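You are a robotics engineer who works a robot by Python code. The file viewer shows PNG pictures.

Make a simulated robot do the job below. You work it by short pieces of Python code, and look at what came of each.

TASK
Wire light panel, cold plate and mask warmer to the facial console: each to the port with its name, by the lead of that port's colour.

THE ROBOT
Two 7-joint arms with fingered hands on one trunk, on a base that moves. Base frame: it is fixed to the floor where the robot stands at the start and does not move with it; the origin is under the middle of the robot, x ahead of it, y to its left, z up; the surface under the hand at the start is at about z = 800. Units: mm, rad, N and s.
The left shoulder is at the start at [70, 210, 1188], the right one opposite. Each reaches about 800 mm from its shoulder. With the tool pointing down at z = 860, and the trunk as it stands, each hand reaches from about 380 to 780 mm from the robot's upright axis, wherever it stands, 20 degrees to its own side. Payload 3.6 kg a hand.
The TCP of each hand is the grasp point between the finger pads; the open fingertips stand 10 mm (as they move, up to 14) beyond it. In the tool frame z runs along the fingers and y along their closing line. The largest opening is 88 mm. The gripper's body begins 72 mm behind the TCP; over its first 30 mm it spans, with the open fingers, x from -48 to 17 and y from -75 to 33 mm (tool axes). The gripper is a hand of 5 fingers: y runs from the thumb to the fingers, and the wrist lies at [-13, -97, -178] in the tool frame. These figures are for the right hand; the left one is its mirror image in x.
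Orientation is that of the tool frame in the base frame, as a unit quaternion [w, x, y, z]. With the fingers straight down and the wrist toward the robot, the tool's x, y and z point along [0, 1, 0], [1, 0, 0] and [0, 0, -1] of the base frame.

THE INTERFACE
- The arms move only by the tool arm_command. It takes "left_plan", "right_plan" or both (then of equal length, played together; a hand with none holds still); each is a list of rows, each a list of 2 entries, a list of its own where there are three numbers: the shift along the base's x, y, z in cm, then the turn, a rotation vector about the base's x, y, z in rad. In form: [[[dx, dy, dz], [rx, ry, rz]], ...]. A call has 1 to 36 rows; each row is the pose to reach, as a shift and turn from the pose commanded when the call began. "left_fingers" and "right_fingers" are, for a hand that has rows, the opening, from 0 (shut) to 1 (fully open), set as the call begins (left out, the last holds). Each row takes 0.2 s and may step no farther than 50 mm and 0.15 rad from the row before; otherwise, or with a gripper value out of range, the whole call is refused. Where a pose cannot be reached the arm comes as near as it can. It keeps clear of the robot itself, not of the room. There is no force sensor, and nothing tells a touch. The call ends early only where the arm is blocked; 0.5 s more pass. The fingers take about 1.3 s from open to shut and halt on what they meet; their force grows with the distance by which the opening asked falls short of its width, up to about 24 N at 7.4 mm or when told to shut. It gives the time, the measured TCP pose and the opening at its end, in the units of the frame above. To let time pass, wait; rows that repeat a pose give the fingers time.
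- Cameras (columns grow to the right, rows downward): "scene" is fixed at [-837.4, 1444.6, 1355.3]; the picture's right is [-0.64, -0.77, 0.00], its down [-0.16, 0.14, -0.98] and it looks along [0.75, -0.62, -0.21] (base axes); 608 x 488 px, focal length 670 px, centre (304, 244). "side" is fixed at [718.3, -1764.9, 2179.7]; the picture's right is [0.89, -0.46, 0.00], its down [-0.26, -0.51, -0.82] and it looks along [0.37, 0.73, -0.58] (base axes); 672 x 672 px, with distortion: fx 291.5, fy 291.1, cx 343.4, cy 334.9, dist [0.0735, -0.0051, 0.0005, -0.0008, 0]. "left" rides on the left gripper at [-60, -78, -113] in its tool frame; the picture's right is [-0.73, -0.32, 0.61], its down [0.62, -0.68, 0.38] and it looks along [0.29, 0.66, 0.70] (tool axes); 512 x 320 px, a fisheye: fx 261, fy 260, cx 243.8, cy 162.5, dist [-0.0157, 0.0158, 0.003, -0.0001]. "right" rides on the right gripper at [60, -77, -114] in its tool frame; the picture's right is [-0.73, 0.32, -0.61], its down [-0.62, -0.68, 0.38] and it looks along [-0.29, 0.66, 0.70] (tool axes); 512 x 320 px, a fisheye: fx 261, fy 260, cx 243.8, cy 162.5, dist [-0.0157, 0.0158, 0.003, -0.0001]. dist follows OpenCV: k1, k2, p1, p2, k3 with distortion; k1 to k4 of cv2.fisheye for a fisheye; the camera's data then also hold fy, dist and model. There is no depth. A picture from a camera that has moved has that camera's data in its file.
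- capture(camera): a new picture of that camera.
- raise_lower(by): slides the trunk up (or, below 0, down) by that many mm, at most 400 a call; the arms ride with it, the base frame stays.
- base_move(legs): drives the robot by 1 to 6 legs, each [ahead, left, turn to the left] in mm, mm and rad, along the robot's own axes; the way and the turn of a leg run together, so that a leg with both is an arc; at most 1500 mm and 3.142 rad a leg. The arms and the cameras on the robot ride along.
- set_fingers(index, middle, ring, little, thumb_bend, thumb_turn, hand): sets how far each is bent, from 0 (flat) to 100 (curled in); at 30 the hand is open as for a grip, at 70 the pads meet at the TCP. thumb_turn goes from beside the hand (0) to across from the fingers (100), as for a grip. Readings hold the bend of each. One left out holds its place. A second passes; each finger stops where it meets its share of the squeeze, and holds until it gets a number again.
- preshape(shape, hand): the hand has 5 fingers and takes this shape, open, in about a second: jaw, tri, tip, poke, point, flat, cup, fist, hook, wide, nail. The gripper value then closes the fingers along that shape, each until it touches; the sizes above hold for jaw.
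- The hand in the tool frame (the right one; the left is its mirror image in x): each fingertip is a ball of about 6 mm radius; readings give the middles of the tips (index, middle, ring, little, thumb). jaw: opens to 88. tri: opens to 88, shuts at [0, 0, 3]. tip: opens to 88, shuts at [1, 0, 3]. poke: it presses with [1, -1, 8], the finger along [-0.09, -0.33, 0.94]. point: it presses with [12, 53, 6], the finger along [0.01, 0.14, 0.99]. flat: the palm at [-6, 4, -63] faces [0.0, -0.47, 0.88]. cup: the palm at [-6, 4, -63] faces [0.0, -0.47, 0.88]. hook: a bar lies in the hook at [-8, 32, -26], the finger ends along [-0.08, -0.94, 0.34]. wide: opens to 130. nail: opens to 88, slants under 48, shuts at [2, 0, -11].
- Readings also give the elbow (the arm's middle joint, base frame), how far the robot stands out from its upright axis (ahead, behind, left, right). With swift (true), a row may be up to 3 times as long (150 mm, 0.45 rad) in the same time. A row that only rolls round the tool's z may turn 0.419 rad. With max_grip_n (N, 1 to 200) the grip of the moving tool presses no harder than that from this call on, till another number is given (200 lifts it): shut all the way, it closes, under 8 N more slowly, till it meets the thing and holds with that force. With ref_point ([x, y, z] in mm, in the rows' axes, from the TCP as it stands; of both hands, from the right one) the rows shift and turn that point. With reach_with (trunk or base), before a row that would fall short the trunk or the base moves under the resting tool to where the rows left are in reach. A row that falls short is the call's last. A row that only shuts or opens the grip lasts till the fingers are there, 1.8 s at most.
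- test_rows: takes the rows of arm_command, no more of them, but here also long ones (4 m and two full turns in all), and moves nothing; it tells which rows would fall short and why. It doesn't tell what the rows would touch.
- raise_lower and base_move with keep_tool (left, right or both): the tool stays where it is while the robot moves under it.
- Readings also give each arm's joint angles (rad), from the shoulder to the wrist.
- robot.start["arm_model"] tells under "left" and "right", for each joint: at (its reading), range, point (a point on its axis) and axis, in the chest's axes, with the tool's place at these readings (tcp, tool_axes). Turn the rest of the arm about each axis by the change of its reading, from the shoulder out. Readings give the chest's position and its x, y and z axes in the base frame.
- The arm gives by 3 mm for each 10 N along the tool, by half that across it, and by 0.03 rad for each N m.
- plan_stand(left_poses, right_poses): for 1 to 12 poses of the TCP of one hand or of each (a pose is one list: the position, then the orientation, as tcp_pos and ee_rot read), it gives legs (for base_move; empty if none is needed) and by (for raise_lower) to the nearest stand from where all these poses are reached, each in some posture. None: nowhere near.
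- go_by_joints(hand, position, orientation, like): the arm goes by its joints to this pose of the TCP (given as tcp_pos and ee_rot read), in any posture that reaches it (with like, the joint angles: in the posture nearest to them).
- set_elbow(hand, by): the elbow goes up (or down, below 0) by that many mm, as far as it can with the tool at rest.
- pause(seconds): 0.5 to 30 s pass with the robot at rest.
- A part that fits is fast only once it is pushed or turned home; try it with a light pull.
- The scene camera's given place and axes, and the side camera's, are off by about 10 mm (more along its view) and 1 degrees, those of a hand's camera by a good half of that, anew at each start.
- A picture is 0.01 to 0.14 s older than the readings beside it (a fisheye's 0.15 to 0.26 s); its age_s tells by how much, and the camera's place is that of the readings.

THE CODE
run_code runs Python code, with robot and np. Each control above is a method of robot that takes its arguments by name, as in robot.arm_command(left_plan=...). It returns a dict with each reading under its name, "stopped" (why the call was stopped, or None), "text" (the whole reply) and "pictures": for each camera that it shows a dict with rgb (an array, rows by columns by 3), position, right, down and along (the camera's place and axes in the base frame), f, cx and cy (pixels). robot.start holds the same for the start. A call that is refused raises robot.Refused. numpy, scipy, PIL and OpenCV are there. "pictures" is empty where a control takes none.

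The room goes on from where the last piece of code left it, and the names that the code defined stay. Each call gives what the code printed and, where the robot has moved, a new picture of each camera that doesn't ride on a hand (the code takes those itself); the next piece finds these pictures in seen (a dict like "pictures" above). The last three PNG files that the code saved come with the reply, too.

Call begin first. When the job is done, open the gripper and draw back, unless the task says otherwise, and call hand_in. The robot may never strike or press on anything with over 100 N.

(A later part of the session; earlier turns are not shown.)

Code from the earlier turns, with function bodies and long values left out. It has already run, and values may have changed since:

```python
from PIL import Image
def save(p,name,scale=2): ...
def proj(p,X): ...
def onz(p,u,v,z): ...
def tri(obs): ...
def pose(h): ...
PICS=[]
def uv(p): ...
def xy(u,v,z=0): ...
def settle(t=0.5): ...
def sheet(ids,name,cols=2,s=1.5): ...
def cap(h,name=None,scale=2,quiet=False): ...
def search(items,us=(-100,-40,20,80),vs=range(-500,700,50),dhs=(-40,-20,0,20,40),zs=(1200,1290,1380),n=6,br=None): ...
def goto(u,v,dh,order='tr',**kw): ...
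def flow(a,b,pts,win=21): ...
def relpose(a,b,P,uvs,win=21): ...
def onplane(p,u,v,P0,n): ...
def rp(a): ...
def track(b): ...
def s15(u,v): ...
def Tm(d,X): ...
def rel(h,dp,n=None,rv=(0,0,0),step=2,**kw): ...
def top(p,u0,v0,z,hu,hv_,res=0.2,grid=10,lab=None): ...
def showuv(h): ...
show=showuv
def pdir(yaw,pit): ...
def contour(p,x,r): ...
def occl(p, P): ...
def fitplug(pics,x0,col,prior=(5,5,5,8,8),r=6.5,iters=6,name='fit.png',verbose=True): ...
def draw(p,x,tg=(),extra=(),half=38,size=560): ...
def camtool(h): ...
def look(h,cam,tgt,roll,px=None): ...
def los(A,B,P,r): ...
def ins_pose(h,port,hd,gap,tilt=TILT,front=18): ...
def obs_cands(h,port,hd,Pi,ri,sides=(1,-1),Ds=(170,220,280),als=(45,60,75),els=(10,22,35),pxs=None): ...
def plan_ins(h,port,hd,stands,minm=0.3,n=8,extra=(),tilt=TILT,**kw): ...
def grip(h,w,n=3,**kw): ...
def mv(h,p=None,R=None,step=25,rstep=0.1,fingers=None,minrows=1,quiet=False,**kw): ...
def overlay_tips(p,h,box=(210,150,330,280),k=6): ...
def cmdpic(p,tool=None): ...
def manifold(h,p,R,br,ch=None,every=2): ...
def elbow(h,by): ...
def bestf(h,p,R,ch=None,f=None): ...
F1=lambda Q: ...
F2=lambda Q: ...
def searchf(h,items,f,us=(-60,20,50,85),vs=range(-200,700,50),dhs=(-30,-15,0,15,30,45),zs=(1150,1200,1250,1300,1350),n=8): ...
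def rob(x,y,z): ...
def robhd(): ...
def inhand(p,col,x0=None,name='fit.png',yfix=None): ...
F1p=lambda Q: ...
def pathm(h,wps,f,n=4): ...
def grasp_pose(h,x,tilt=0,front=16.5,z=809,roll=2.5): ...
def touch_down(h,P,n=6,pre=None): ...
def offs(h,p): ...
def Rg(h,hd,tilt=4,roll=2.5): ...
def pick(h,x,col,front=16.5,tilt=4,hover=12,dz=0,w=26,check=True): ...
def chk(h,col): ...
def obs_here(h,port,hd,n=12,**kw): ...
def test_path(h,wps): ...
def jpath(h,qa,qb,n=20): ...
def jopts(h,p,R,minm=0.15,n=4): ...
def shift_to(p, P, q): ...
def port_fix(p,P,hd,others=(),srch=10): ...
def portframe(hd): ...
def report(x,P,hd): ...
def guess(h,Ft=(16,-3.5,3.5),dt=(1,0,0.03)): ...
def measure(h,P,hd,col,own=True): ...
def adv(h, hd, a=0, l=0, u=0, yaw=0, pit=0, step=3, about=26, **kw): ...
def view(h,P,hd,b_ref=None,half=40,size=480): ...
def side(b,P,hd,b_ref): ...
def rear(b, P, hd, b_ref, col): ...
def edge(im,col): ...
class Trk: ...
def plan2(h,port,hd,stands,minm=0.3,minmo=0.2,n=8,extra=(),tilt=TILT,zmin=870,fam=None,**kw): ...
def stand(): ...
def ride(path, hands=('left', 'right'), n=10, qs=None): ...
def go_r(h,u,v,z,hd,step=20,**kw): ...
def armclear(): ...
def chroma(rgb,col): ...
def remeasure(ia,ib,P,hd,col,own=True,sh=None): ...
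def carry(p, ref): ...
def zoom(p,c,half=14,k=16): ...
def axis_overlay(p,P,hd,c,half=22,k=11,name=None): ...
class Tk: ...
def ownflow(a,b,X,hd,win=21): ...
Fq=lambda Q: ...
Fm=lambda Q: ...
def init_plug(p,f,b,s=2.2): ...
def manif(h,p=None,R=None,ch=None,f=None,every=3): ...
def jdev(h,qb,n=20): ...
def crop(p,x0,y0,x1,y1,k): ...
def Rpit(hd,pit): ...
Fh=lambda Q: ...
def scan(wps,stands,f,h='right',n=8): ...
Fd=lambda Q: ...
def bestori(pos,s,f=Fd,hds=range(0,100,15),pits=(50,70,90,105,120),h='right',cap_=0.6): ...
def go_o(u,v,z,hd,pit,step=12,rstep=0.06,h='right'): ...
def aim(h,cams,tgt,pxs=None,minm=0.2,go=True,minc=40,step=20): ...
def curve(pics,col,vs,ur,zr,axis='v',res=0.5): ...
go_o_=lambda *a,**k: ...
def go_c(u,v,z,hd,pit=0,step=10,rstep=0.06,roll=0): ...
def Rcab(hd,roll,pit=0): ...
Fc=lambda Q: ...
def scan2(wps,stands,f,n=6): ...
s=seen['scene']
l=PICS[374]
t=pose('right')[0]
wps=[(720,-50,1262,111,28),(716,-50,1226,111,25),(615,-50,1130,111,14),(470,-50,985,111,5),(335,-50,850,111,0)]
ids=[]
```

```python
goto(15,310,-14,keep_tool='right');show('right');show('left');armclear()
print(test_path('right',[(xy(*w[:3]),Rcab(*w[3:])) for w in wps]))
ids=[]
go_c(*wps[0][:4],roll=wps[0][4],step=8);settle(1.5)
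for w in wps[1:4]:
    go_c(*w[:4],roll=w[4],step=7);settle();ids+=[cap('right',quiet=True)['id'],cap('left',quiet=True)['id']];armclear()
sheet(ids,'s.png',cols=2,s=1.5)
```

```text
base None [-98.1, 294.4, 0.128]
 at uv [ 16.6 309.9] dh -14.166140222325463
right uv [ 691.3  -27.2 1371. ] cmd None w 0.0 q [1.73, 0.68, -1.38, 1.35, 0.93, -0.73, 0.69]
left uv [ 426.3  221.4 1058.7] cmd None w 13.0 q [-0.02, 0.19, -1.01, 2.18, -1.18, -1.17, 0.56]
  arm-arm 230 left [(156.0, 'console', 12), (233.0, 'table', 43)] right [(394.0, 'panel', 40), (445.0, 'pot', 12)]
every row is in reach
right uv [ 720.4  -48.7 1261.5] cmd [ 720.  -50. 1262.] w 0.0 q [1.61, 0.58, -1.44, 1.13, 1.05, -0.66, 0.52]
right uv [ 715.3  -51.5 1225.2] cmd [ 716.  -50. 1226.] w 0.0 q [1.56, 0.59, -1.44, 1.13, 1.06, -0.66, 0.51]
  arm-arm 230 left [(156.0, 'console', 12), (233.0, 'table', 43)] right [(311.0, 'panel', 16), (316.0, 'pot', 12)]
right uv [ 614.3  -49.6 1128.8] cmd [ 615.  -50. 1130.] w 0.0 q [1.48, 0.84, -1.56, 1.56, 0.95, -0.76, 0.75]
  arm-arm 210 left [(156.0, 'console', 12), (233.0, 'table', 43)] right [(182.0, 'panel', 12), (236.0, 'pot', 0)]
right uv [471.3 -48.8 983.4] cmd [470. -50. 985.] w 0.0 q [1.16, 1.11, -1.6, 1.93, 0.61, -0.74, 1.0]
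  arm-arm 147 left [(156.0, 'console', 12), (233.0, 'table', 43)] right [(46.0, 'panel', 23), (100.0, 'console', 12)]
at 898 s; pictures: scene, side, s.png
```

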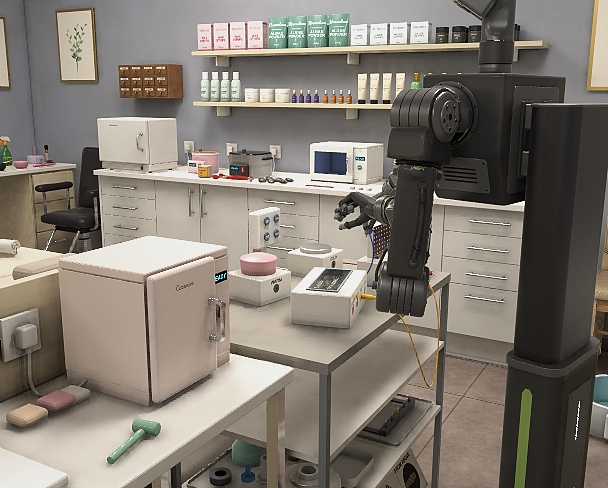

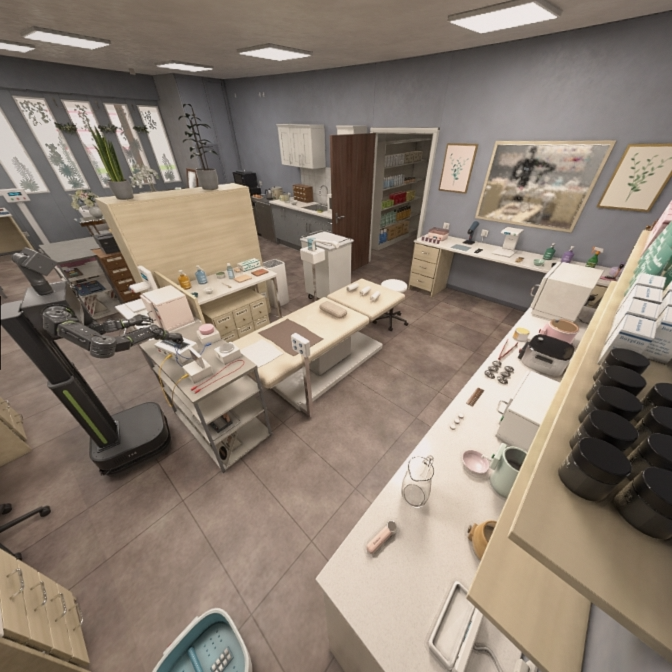

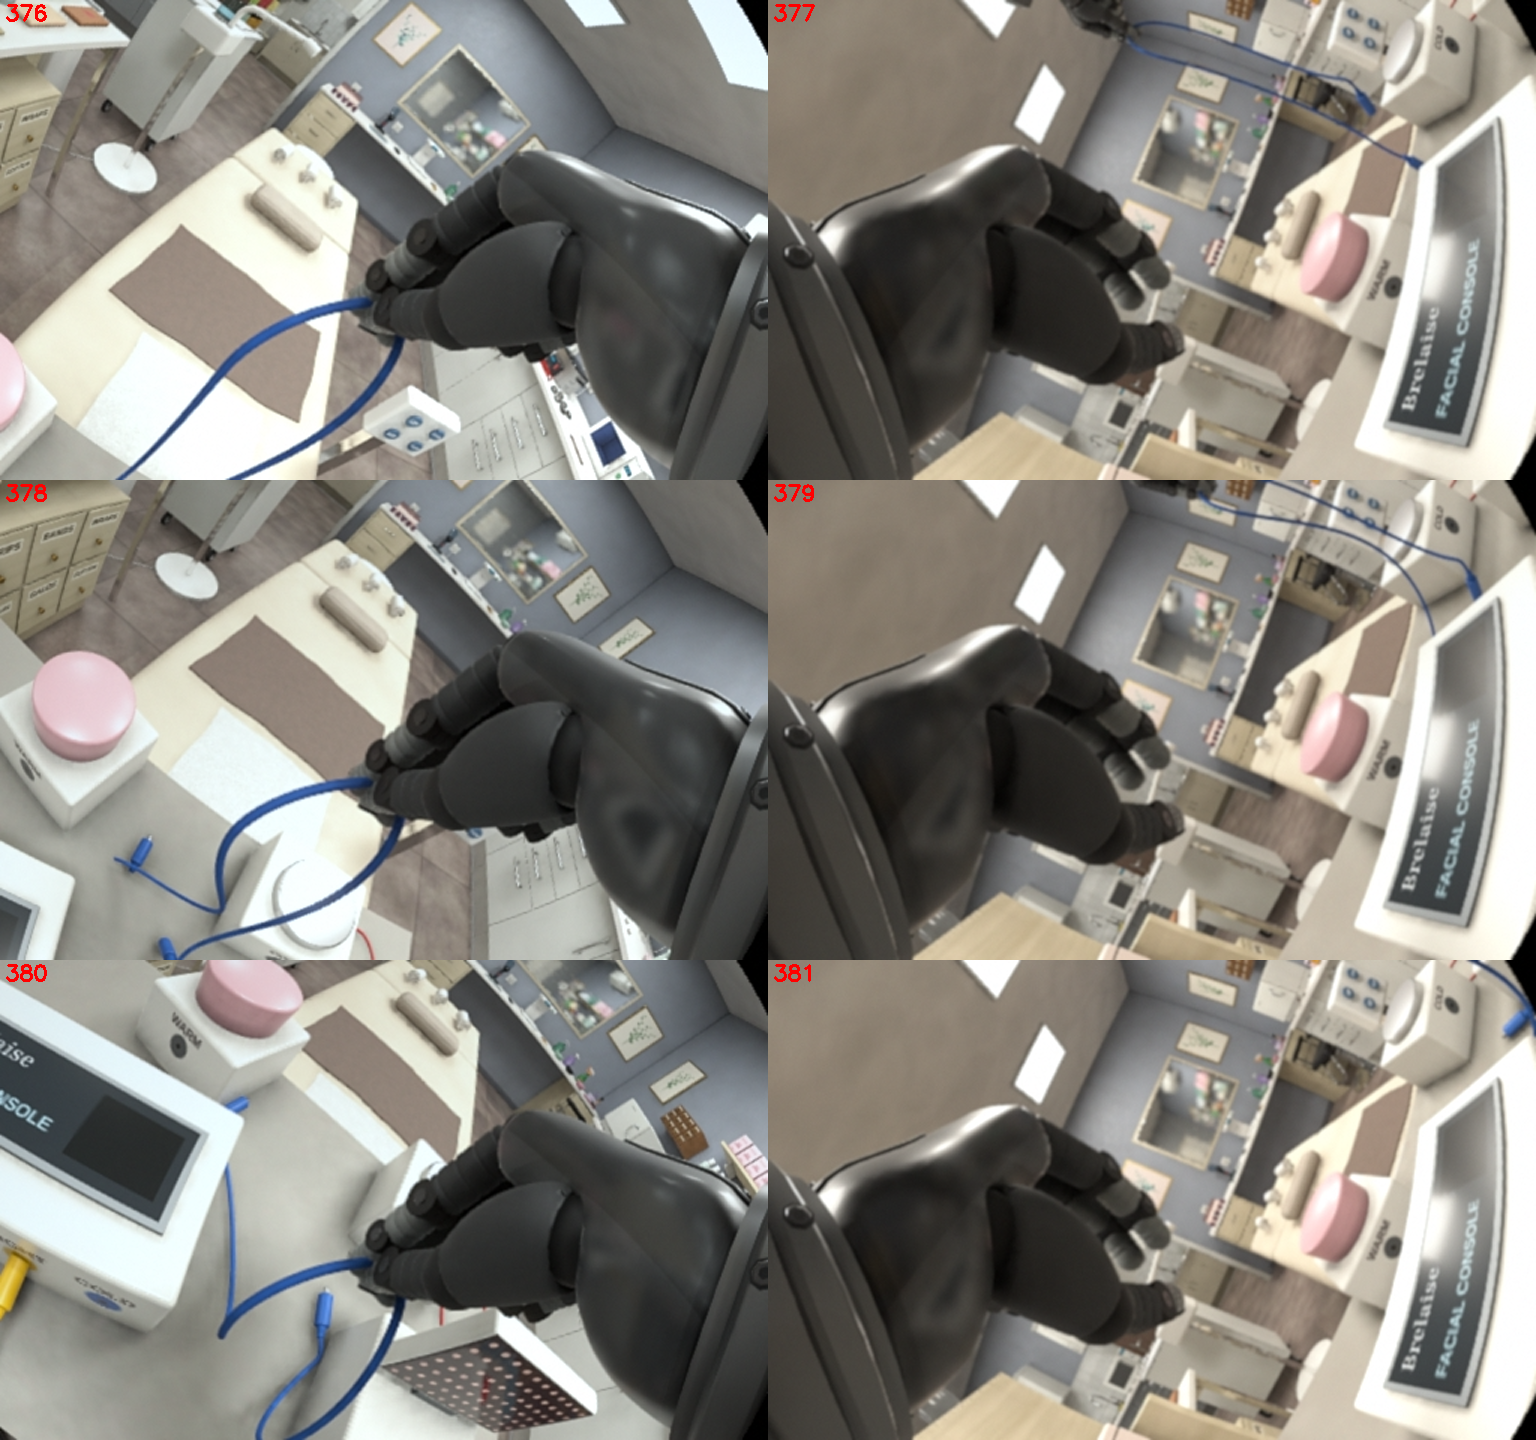

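```python
p=PICS[380]
print('B1',uv(onz(p,324/1.5,(1295-960)/1.5,806)),uv(onz(p,323/1.5,(1325-960)/1.5,806)),'B2',uv(onz(p,243/1.5,(1102-960)/1.5,806)))
ids=[]
for w in [(410,-50,915,111,0),(360,-50,865,111,0)]:
    go_c(*w[:4],roll=w[4],step=7);settle();ids+=[cap('right',quiet=True)['id']]
sheet(ids,'s.png',cols=1,s=2.2)
```

```text
B1 [ 565.  -112.6  806. ] [ 538.4 -122.6  806. ] B2 [693.3  57.8 806. ]
right uv [410.6 -49.4 915.3] cmd [410. -50. 915.] w 0.0 q [1.04, 1.15, -1.69, 1.95, 0.46, -0.69, 1.11]
right uv [361.8 -49.1 866.3] cmd [360. -50. 865.] w 0.0 q [0.83, 1.18, -1.66, 1.95, 0.18, -0.63, 1.3]
at 905 s; pictures: scene, side, s.png
```

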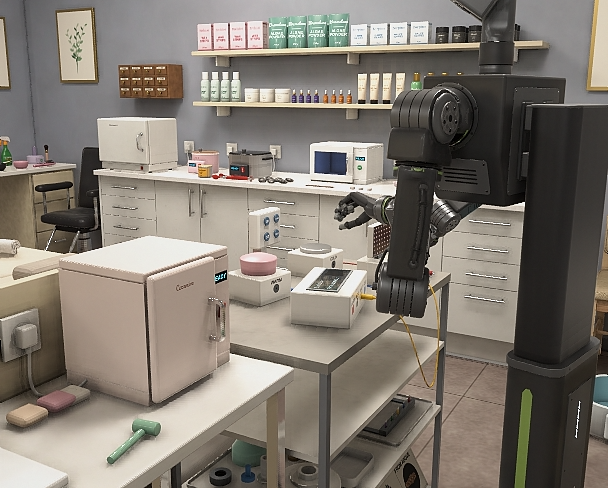

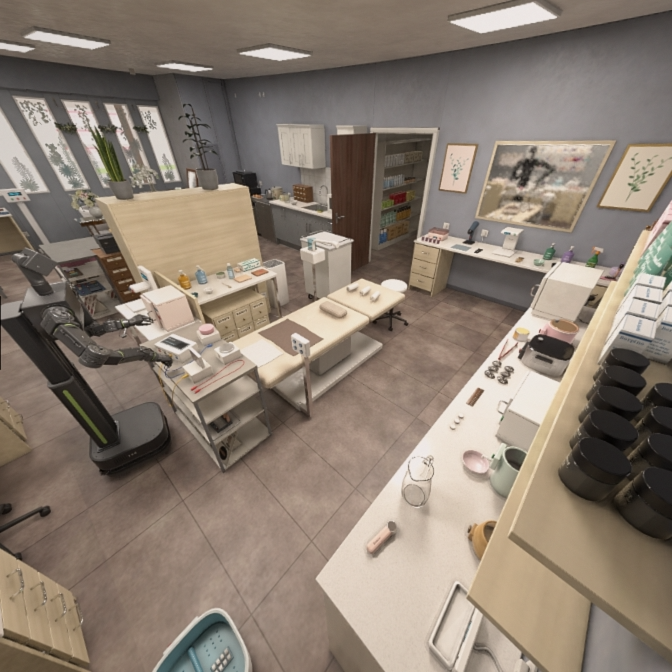

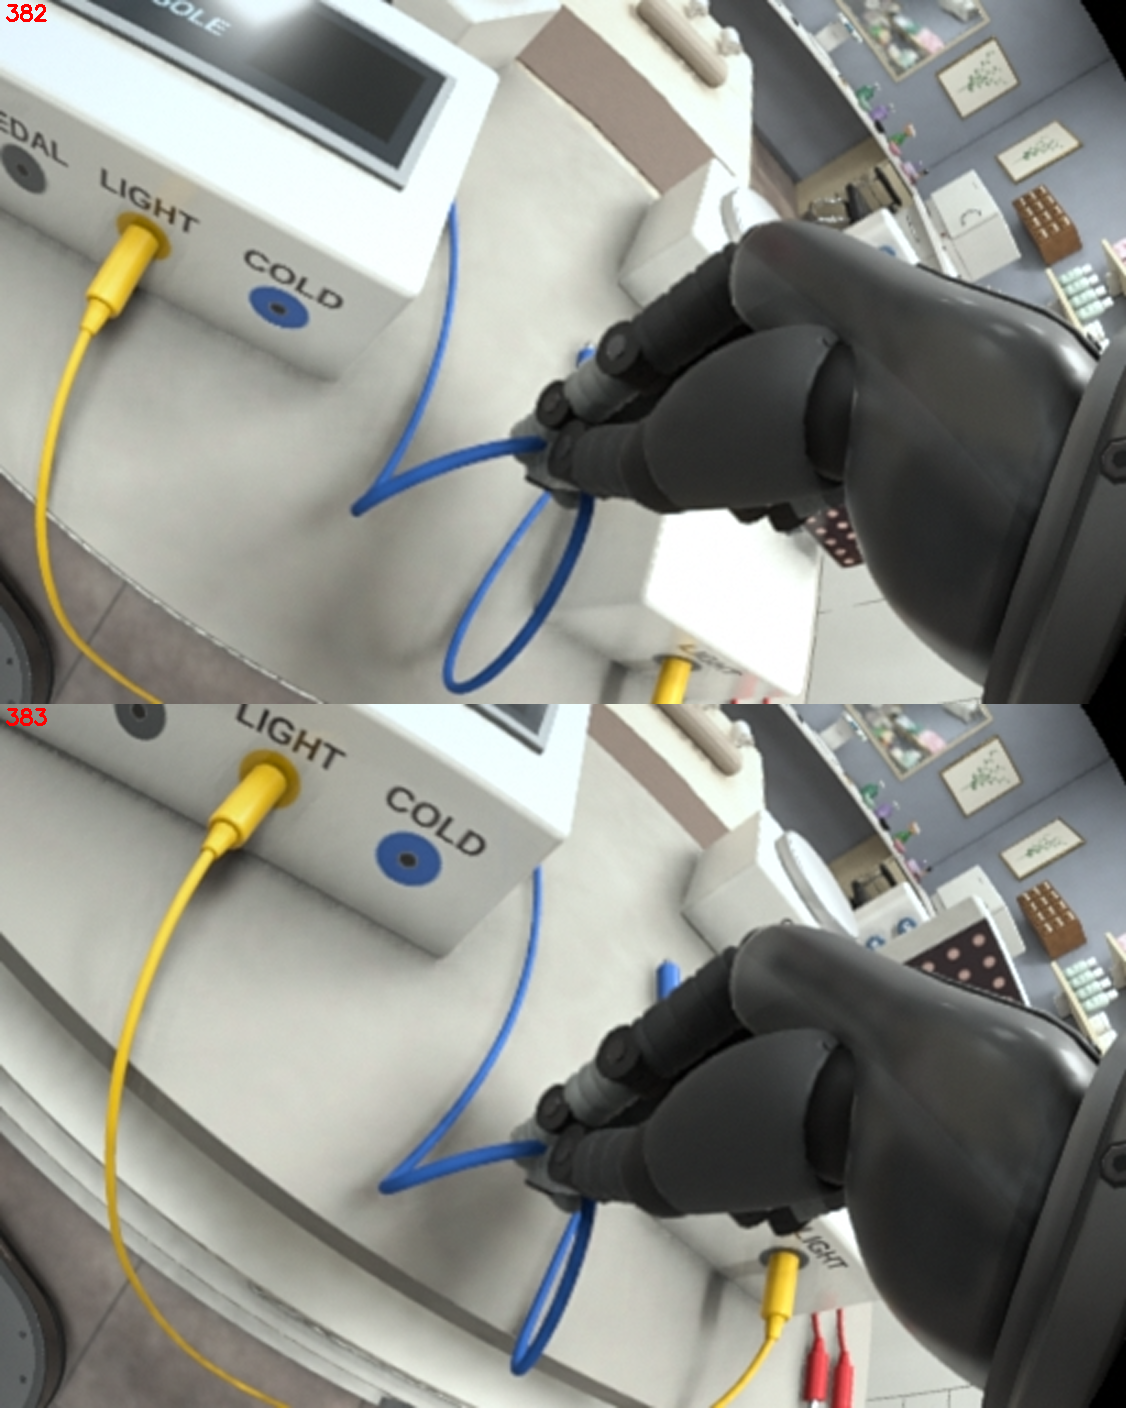

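```python
for w in [(470,-45,985,111,8),(600,-25,1130,111,20),(660,-20,1275,111,30),(760,-45,1275,111,32)]:
    go_c(*w[:4],roll=w[4],step=10)
settle(3);l=cap('left','l.png',2);s=cap('scene')
arc=[(765,1233,32),(692,1212,32),(625,1185,32),(562,1151,32),(527,1128,32),(464,1111,32),(390,1073,30),(324,1023,28),(274,957,25),(245,885,22),(236,845,20)]
print(test_path('right',[(xy(a,-45,b),Rcab(111,c)) for a,b,c in arc]))
print([round(float(bestf('right',xy(a,-45,b),Rcab(111,c),None,Fc)[0]),2) for a,b,c in arc])
```

```text
right uv [470.1 -47.1 984.5] cmd [470. -45. 985.] w 0.0 q [1.13, 1.12, -1.59, 1.95, 0.51, -0.72, 1.07]
right uv [ 601.   -24.6 1128.6] cmd [ 600.  -25. 1130.] w 0.0 q [1.37, 0.89, -1.47, 1.73, 0.7, -0.78, 0.93]
right uv [ 661.1  -20.2 1275.3] cmd [ 660.  -20. 1275.] w 0.0 q [1.6, 0.76, -1.41, 1.54, 0.84, -0.8, 0.81]
right uv [ 760.2  -43.6 1272.9] cmd [ 760.  -45. 1275.] w 0.0 q [1.6, 0.44, -1.4, 0.88, 1.11, -0.56, 0.39]
pic 384 left [ 185.5  288.7 1051.8]
pic 385 scene [-837.4 1444.6 1355.3]
every row is in reach
[0.79, 0.89, 0.81, 0.56, 0.45, 0.26, 0.11, 0.07, 0.18, 0.33, 0.36]
at 924 s; pictures: scene, side, l.png
```

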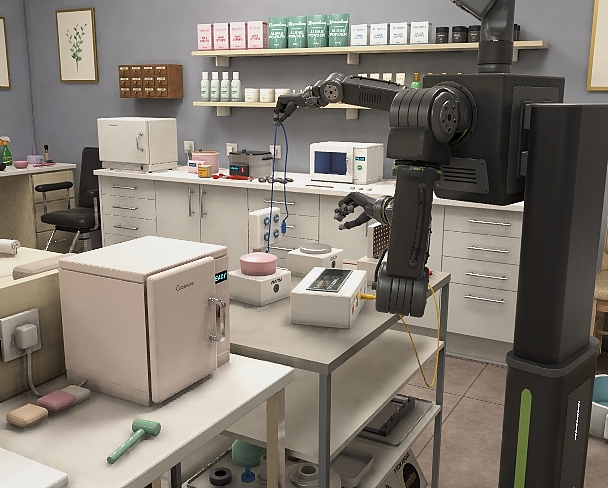

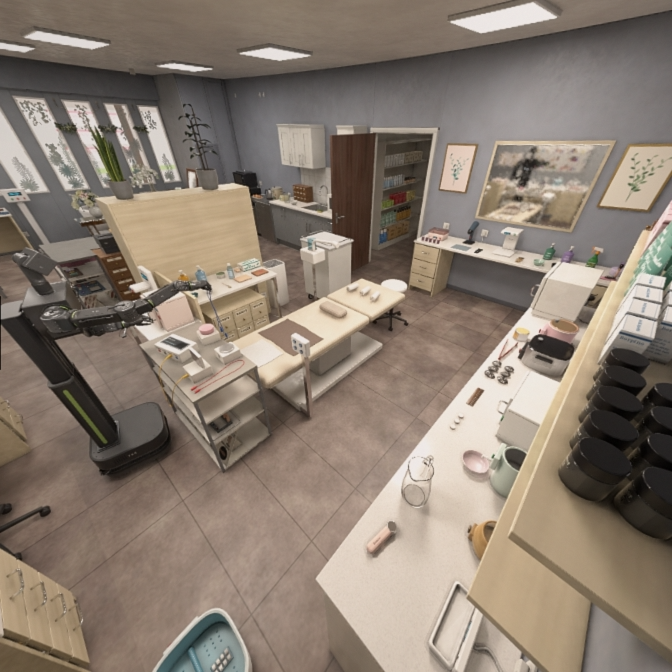

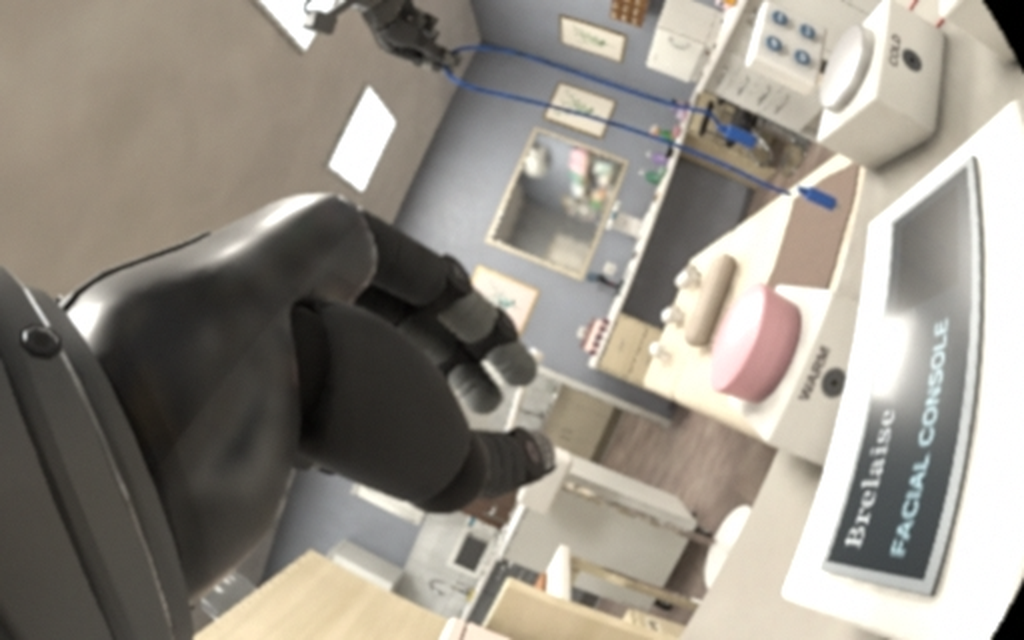

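```python
go_c(752,-45,1262,111,roll=32,step=3);settle(6)
l=cap('left',quiet=True);ids=[l['id']]
arc=[(750,1233,32),(680,1213,30),(612,1186,26),(550,1152,22),(515,1129,20),(452,1110,17),(380,1072,15),(315,1022,15),(266,955,15),(240,885,15)]
for i,(a,b,c) in enumerate(arc[:6]):
    go_c(a,-45,b,111,roll=c,step=6)
    if i in(2,4,5):settle();ids.append(cap('right',quiet=True)['id'])
sheet(ids,'s.png',cols=2,s=1.5)
```

```text
right uv [ 751.5  -45.2 1261.2] cmd [ 752.  -45. 1262.] w 0.0 q [1.58, 0.49, -1.41, 0.97, 1.04, -0.56, 0.47]
right uv [ 749.5  -44.6 1232.6] cmd [ 750.  -45. 1233.] w 0.0 q [1.54, 0.5, -1.45, 1.0, 0.98, -0.51, 0.55]
right uv [ 679.6  -44.9 1212.1] cmd [ 680.  -45. 1213.] w 0.0 q [1.47, 0.75, -1.4, 1.43, 0.78, -0.65, 0.77]
right uv [ 613.   -44.4 1186.6] cmd [ 612.  -45. 1186.] w 0.0 q [1.45, 0.93, -1.45, 1.72, 0.73, -0.74, 0.9]
right uv [ 549.   -45.8 1151.2] cmd [ 550.  -45. 1152.] w 0.0 q [1.37, 1.08, -1.45, 1.95, 0.68, -0.79, 0.96]
right uv [ 513.7  -44.9 1128. ] cmd [ 515.  -45. 1129.] w 0.0 q [1.31, 1.17, -1.45, 2.06, 0.63, -0.8, 1.01]
right uv [ 451.1  -45.3 1109.4] cmd [ 452.  -45. 1110.] w 0.0 q [1.25, 1.32, -1.45, 2.25, 0.6, -0.83, 1.05]
at 953 s; pictures: scene, side, s.png
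```

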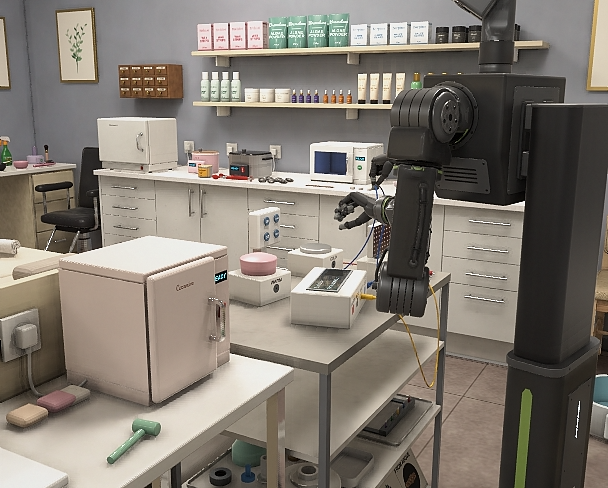

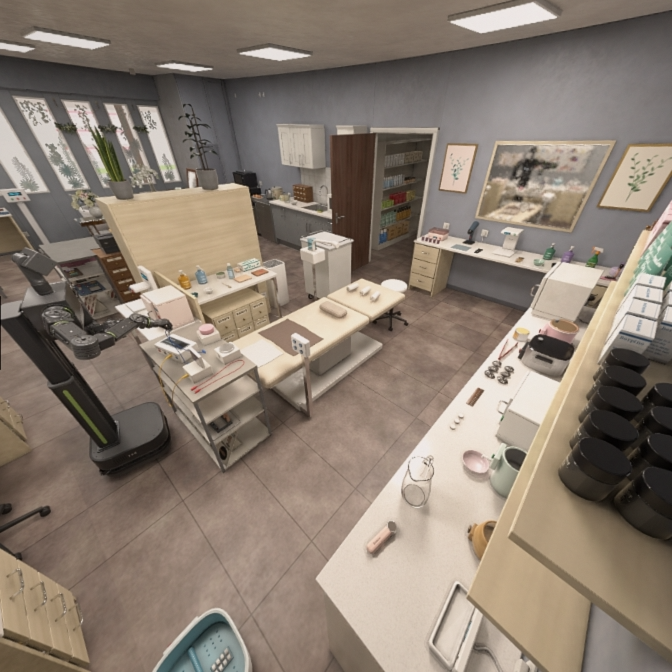

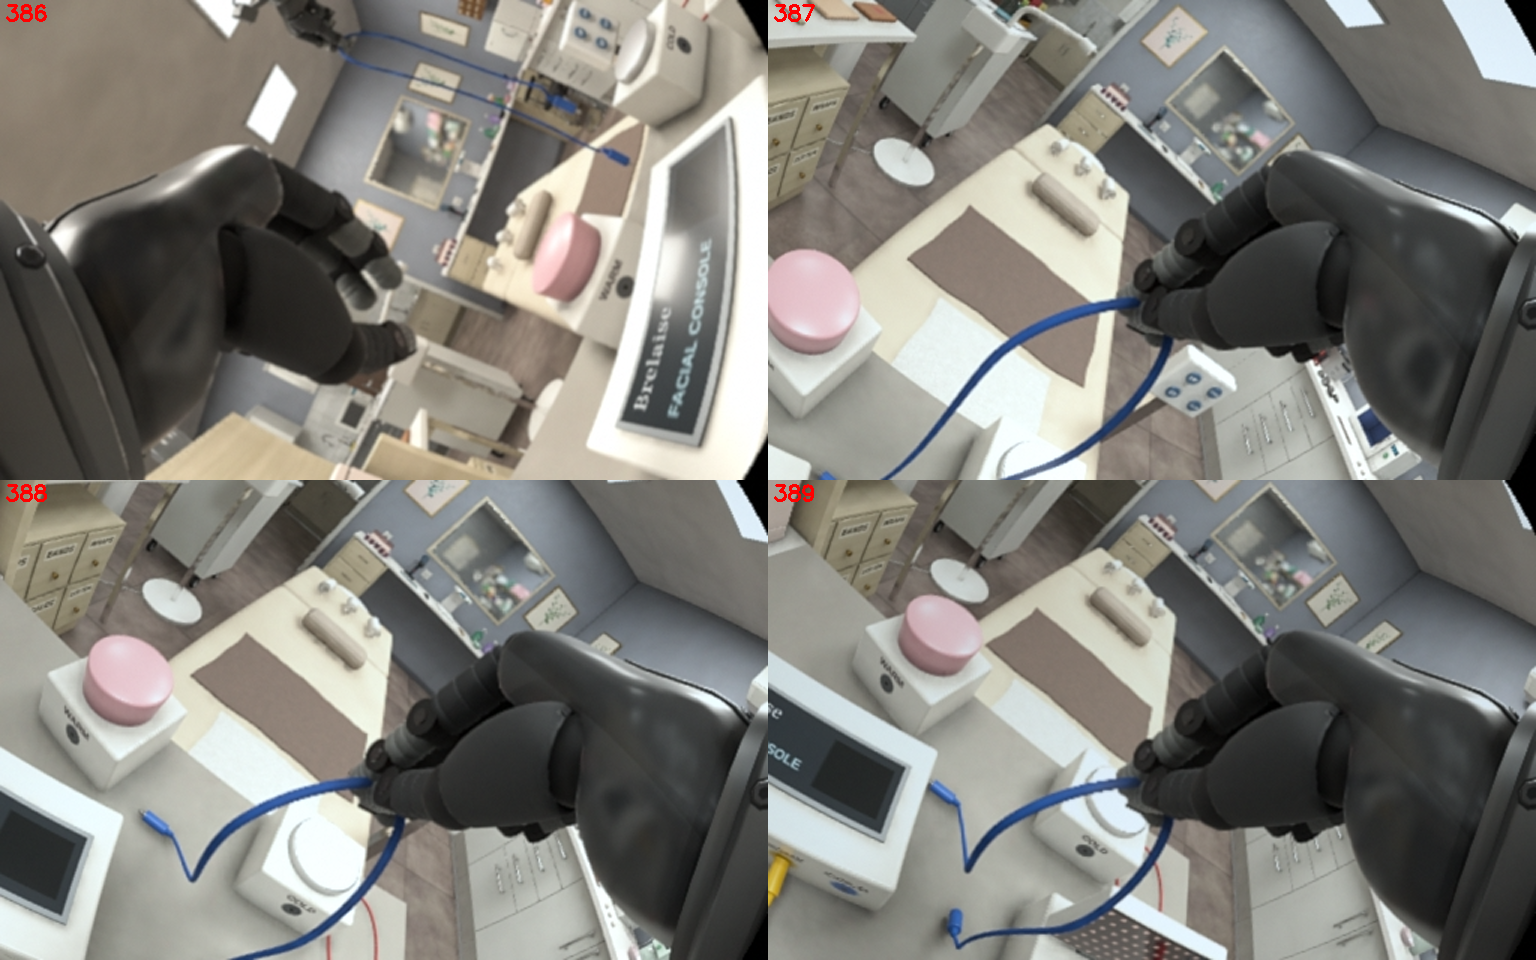

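```python
p=PICS[389];save(p,'r.png',2.5)
for nm,q in [('B2 F',(935-768,786-480)),('B2 rear',(953-768,799-480)),('B1 F',(956-768,912-480)),('B1 rear',(955-768,932-480))]:
    print(nm,[uv(onz(p,q[0]/1.5,q[1]/1.5,z)).round() for z in (806,825)])
```

```text
B2 F [array([612.,  16., 806.]), array([598.,  16., 825.])]
B2 rear [array([612.,  -9., 806.]), array([599.,  -8., 825.])]
B1 F [array([495., -71., 806.]), array([487., -66., 825.])]
B1 rear [array([475., -78., 806.]), array([468., -73., 825.])]
at 953 s; pictures: r.png
```

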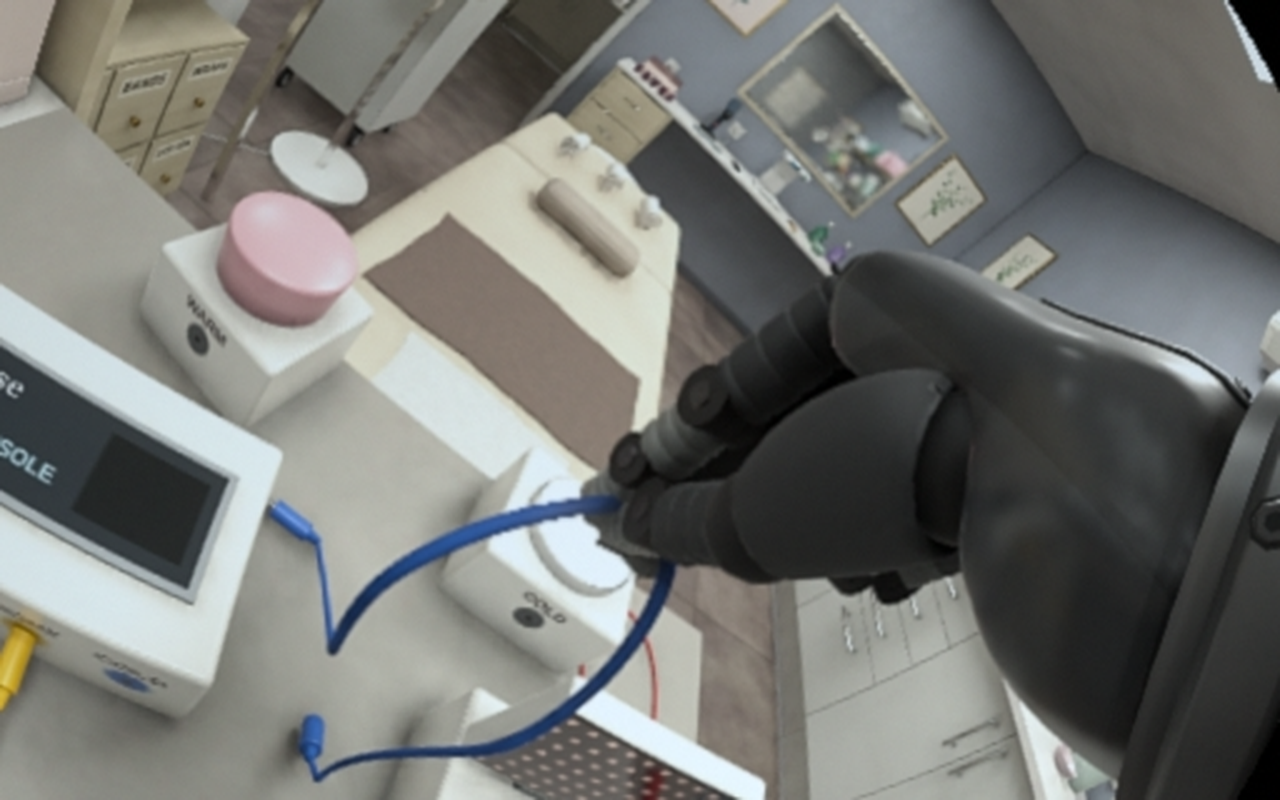

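```python
ids=[]
for i,(a,b,c) in enumerate([(385,1060,15),(325,1000,15),(280,935,15),(255,880,15),(250,845,15)]):
    go_c(a,-45,b,111,roll=c,step=6)
    if i in(1,2,3,4):settle();ids.append(cap('right',quiet=True)['id'])
sheet(ids,'s.png',cols=2,s=1.5);armclear()
```

```text
right uv [ 385.9  -44.9 1059.9] cmd [ 385.  -45. 1060.] w 0.0 q [1.08, 1.47, -1.51, 2.38, 0.36, -0.76, 1.2]
right uv [325.1 -45.3 998.5] cmd [ 325.  -45. 1000.] w 0.0 q [0.87, 1.55, -1.63, 2.41, -0.13, -0.68, 1.52]
right uv [280.1 -43.9 936.4] cmd [280. -45. 935.] w 0.0 q [0.7, 1.51, -1.75, 2.32, -0.59, -0.71, 1.84]
right uv [256.4 -43.4 879.8] cmd [255. -45. 880.] w 0.0 q [0.63, 1.4, -1.86, 2.15, -0.85, -0.77, 2.05]
right uv [251.4 -44.4 844.9] cmd [250. -45. 845.] w 0.0 q [0.57, 1.31, -1.86, 2.03, -0.93, -0.79, 2.15]
  arm-arm 198 left [(156.0, 'console', 12), (234.0, 'table', 35)] right [(76.0, 'table', 0), (146.0, 'light', 20)]
at 969 s; pictures: scene, side, s.png
```

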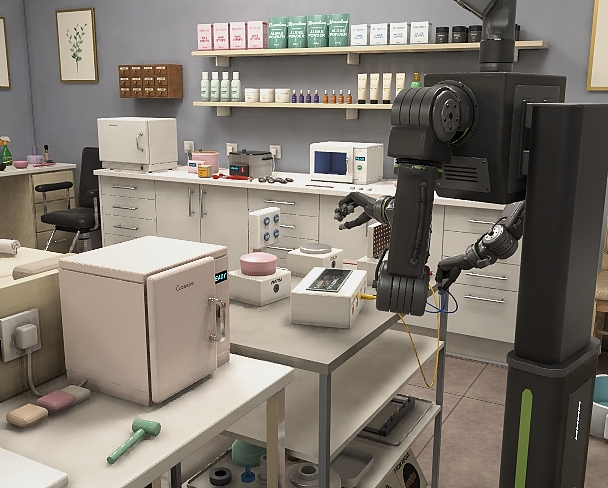

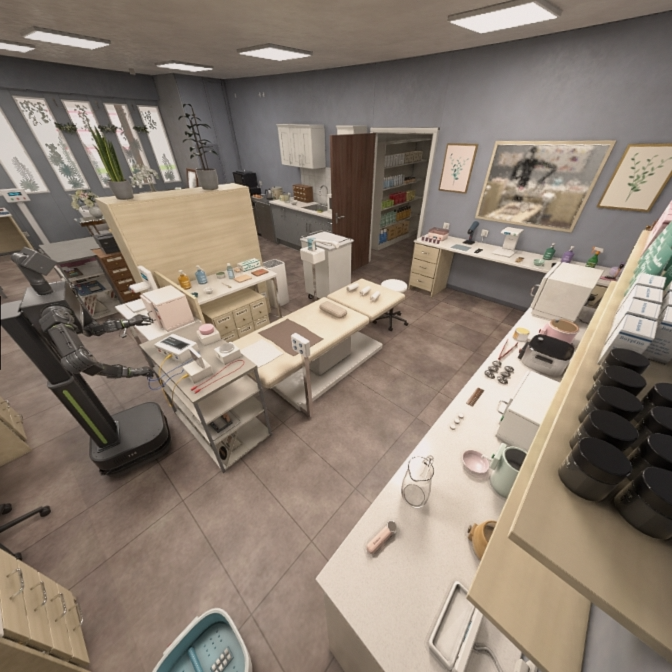

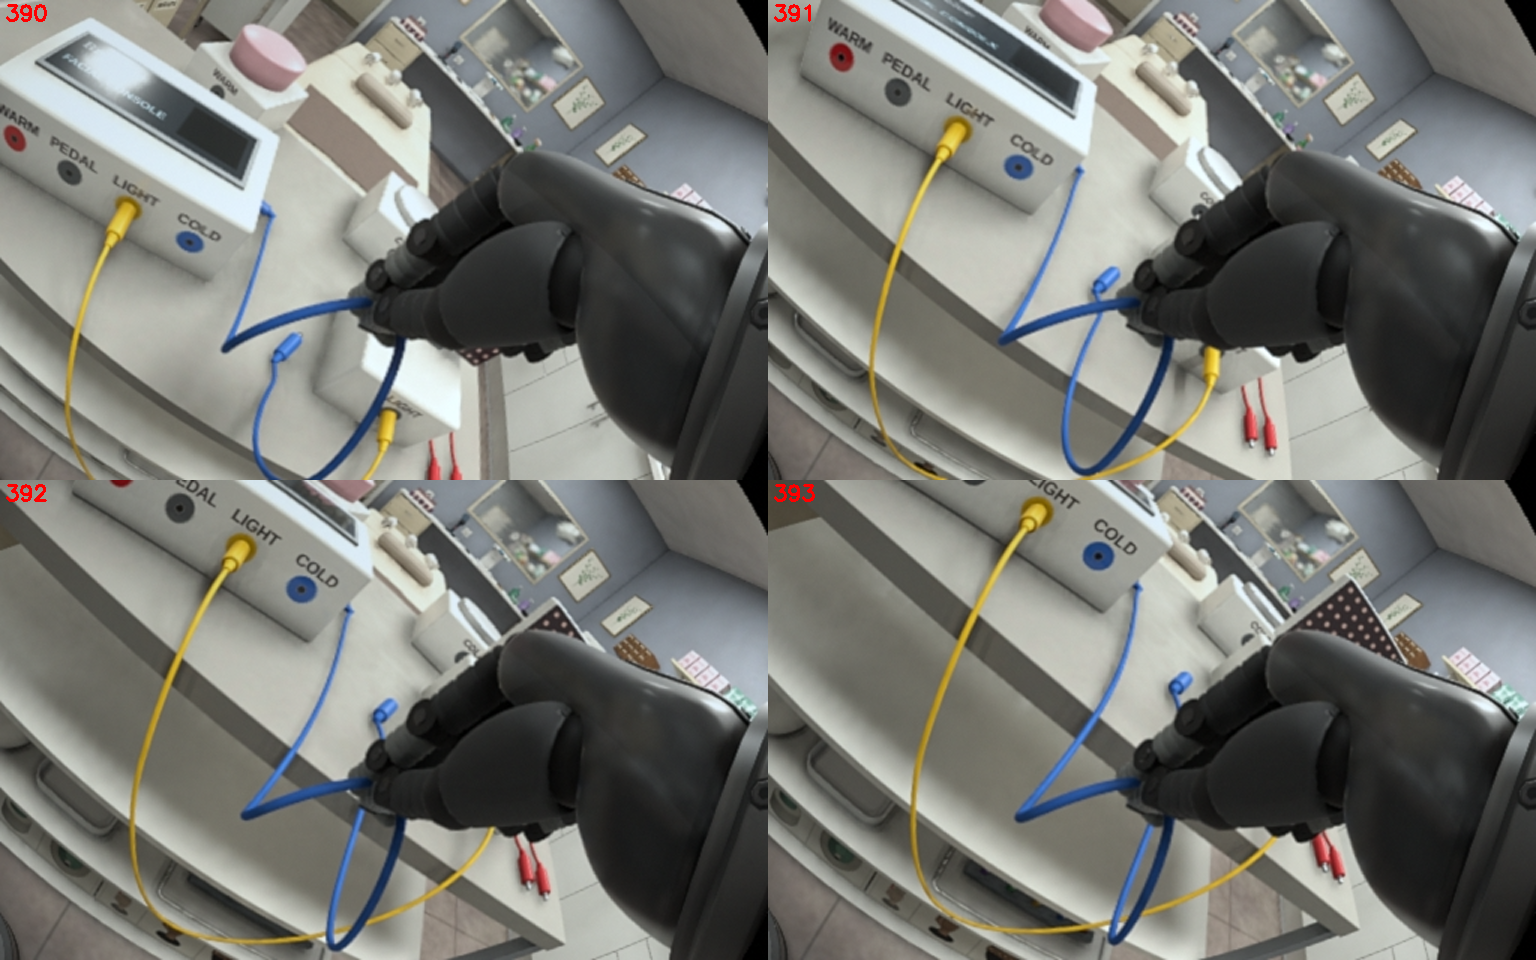

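```python
go_c(235,-45,805,111,roll=10,step=5)
go_c(235,-45,770,111,roll=5,step=5);settle();ids=[cap('right',quiet=True)['id']]
grip('right',12,n=4);settle();ids.append(cap('right',quiet=True)['id'])
grip('right',40,n=4);settle(1);ids.append(cap('right',quiet=True)['id'])
go_c(232,-45,815,111,roll=5,step=5);settle();ids.append(cap('right',quiet=True)['id'])
sheet(ids,'s.png',cols=2,s=1.5)
```

```text
right uv [234.9 -43.1 805.9] cmd [235. -45. 805.] w 0.0 q [0.58, 1.24, -1.92, 1.93, -0.89, -0.77, 2.16]
right uv [235.3 -43.6 770.9] cmd [235. -45. 770.] w 0.0 q [0.58, 1.16, -1.92, 1.83, -0.78, -0.71, 2.12]
grip 13.5 [65.0, 65.0, 95.0, 96.0, 64.0, 100.0] [7.3, 12.9, 2.7] [-6.4, 12.4, 2.9] [0.6, -13.4, 2.3]
grip 39.7 [52.0, 52.0, 95.0, 96.0, 53.0, 100.0] [6.9, 24.7, 2.8] [-7.8, 25.3, 2.6] [-0.7, -27.3, 1.6]
right uv [231.8 -45.7 813.8] cmd [232. -45. 815.] w 39.7 q [0.63, 1.28, -1.91, 2.0, -0.7, -0.71, 2.0]
at 982 s; pictures: scene, side, s.png
```

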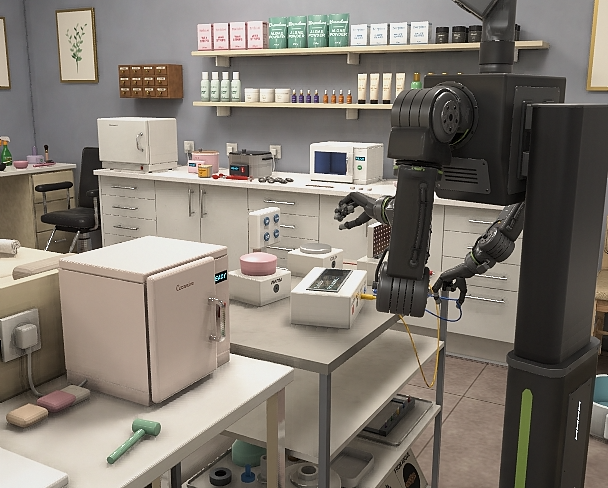

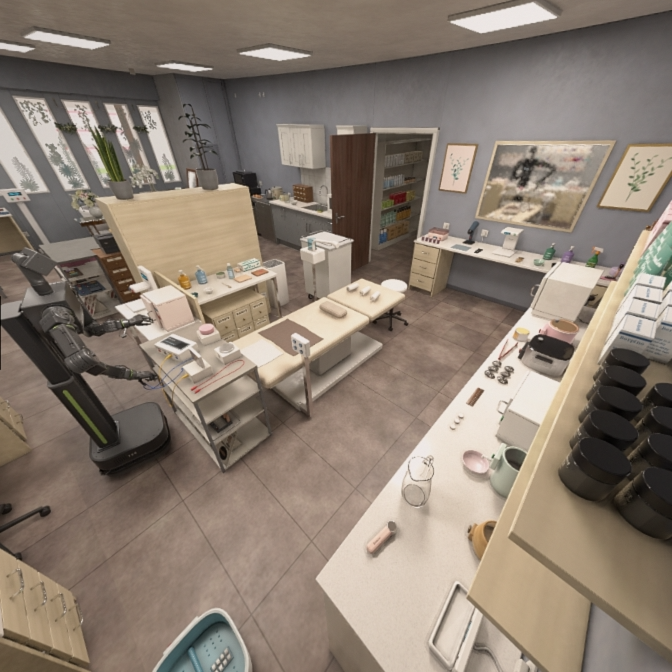

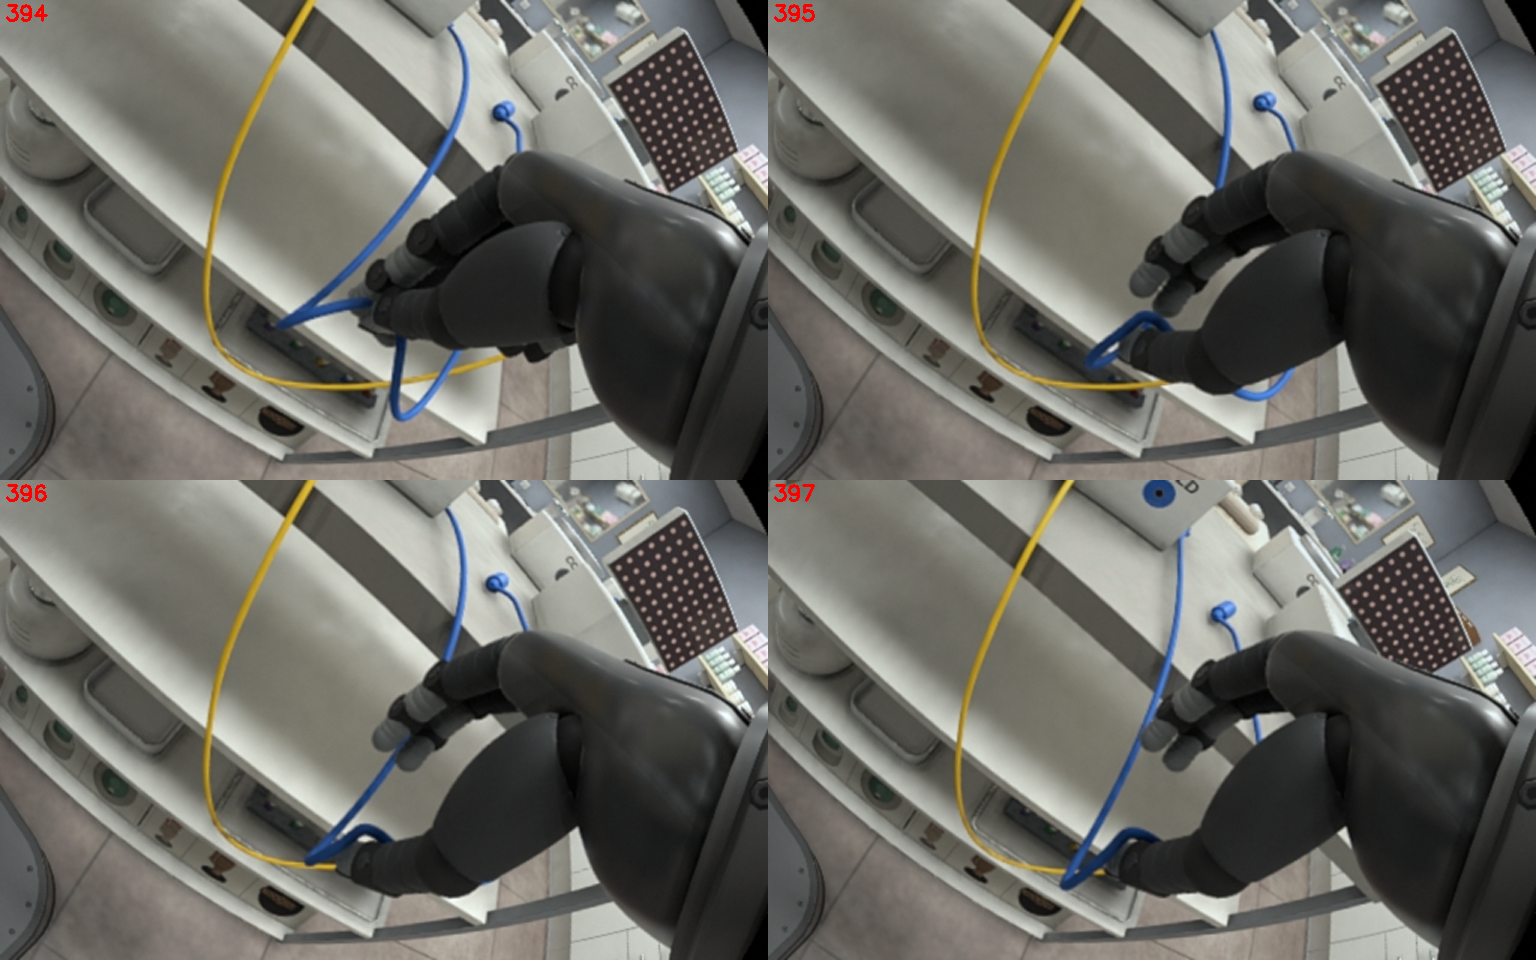

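```python
go_c(235,-45,785,111,roll=0,step=5)
grip('right',80,n=6);settle(1);ids=[cap('right',quiet=True)['id']]
go_c(225,-45,800,111,roll=-8,step=4);settle(1);ids.append(cap('right',quiet=True)['id'])
sheet(ids,'s.png',cols=2,s=1.5)
Image.fromarray(crop(cap('scene',quiet=True),390,240,510,400,5)).save('a.png')
```

```text
right uv [235.  -43.5 785. ] cmd [235. -45. 785.] w 39.7 q [0.69, 1.19, -1.96, 1.9, -0.56, -0.66, 1.94]
grip 80.9 [33.0, 34.0, 95.0, 96.0, 33.0, 98.0] [6.8, 45.9, 3.8] [-7.1, 45.6, 2.8] [0.7, -45.4, 1.3]
right uv [225.2 -45.  799.4] cmd [225. -45. 800.] w 80.9 q [0.82, 1.23, -2.03, 1.99, -0.24, -0.64, 1.69]
at 990 s; pictures: scene, side, s.png, a.png
```

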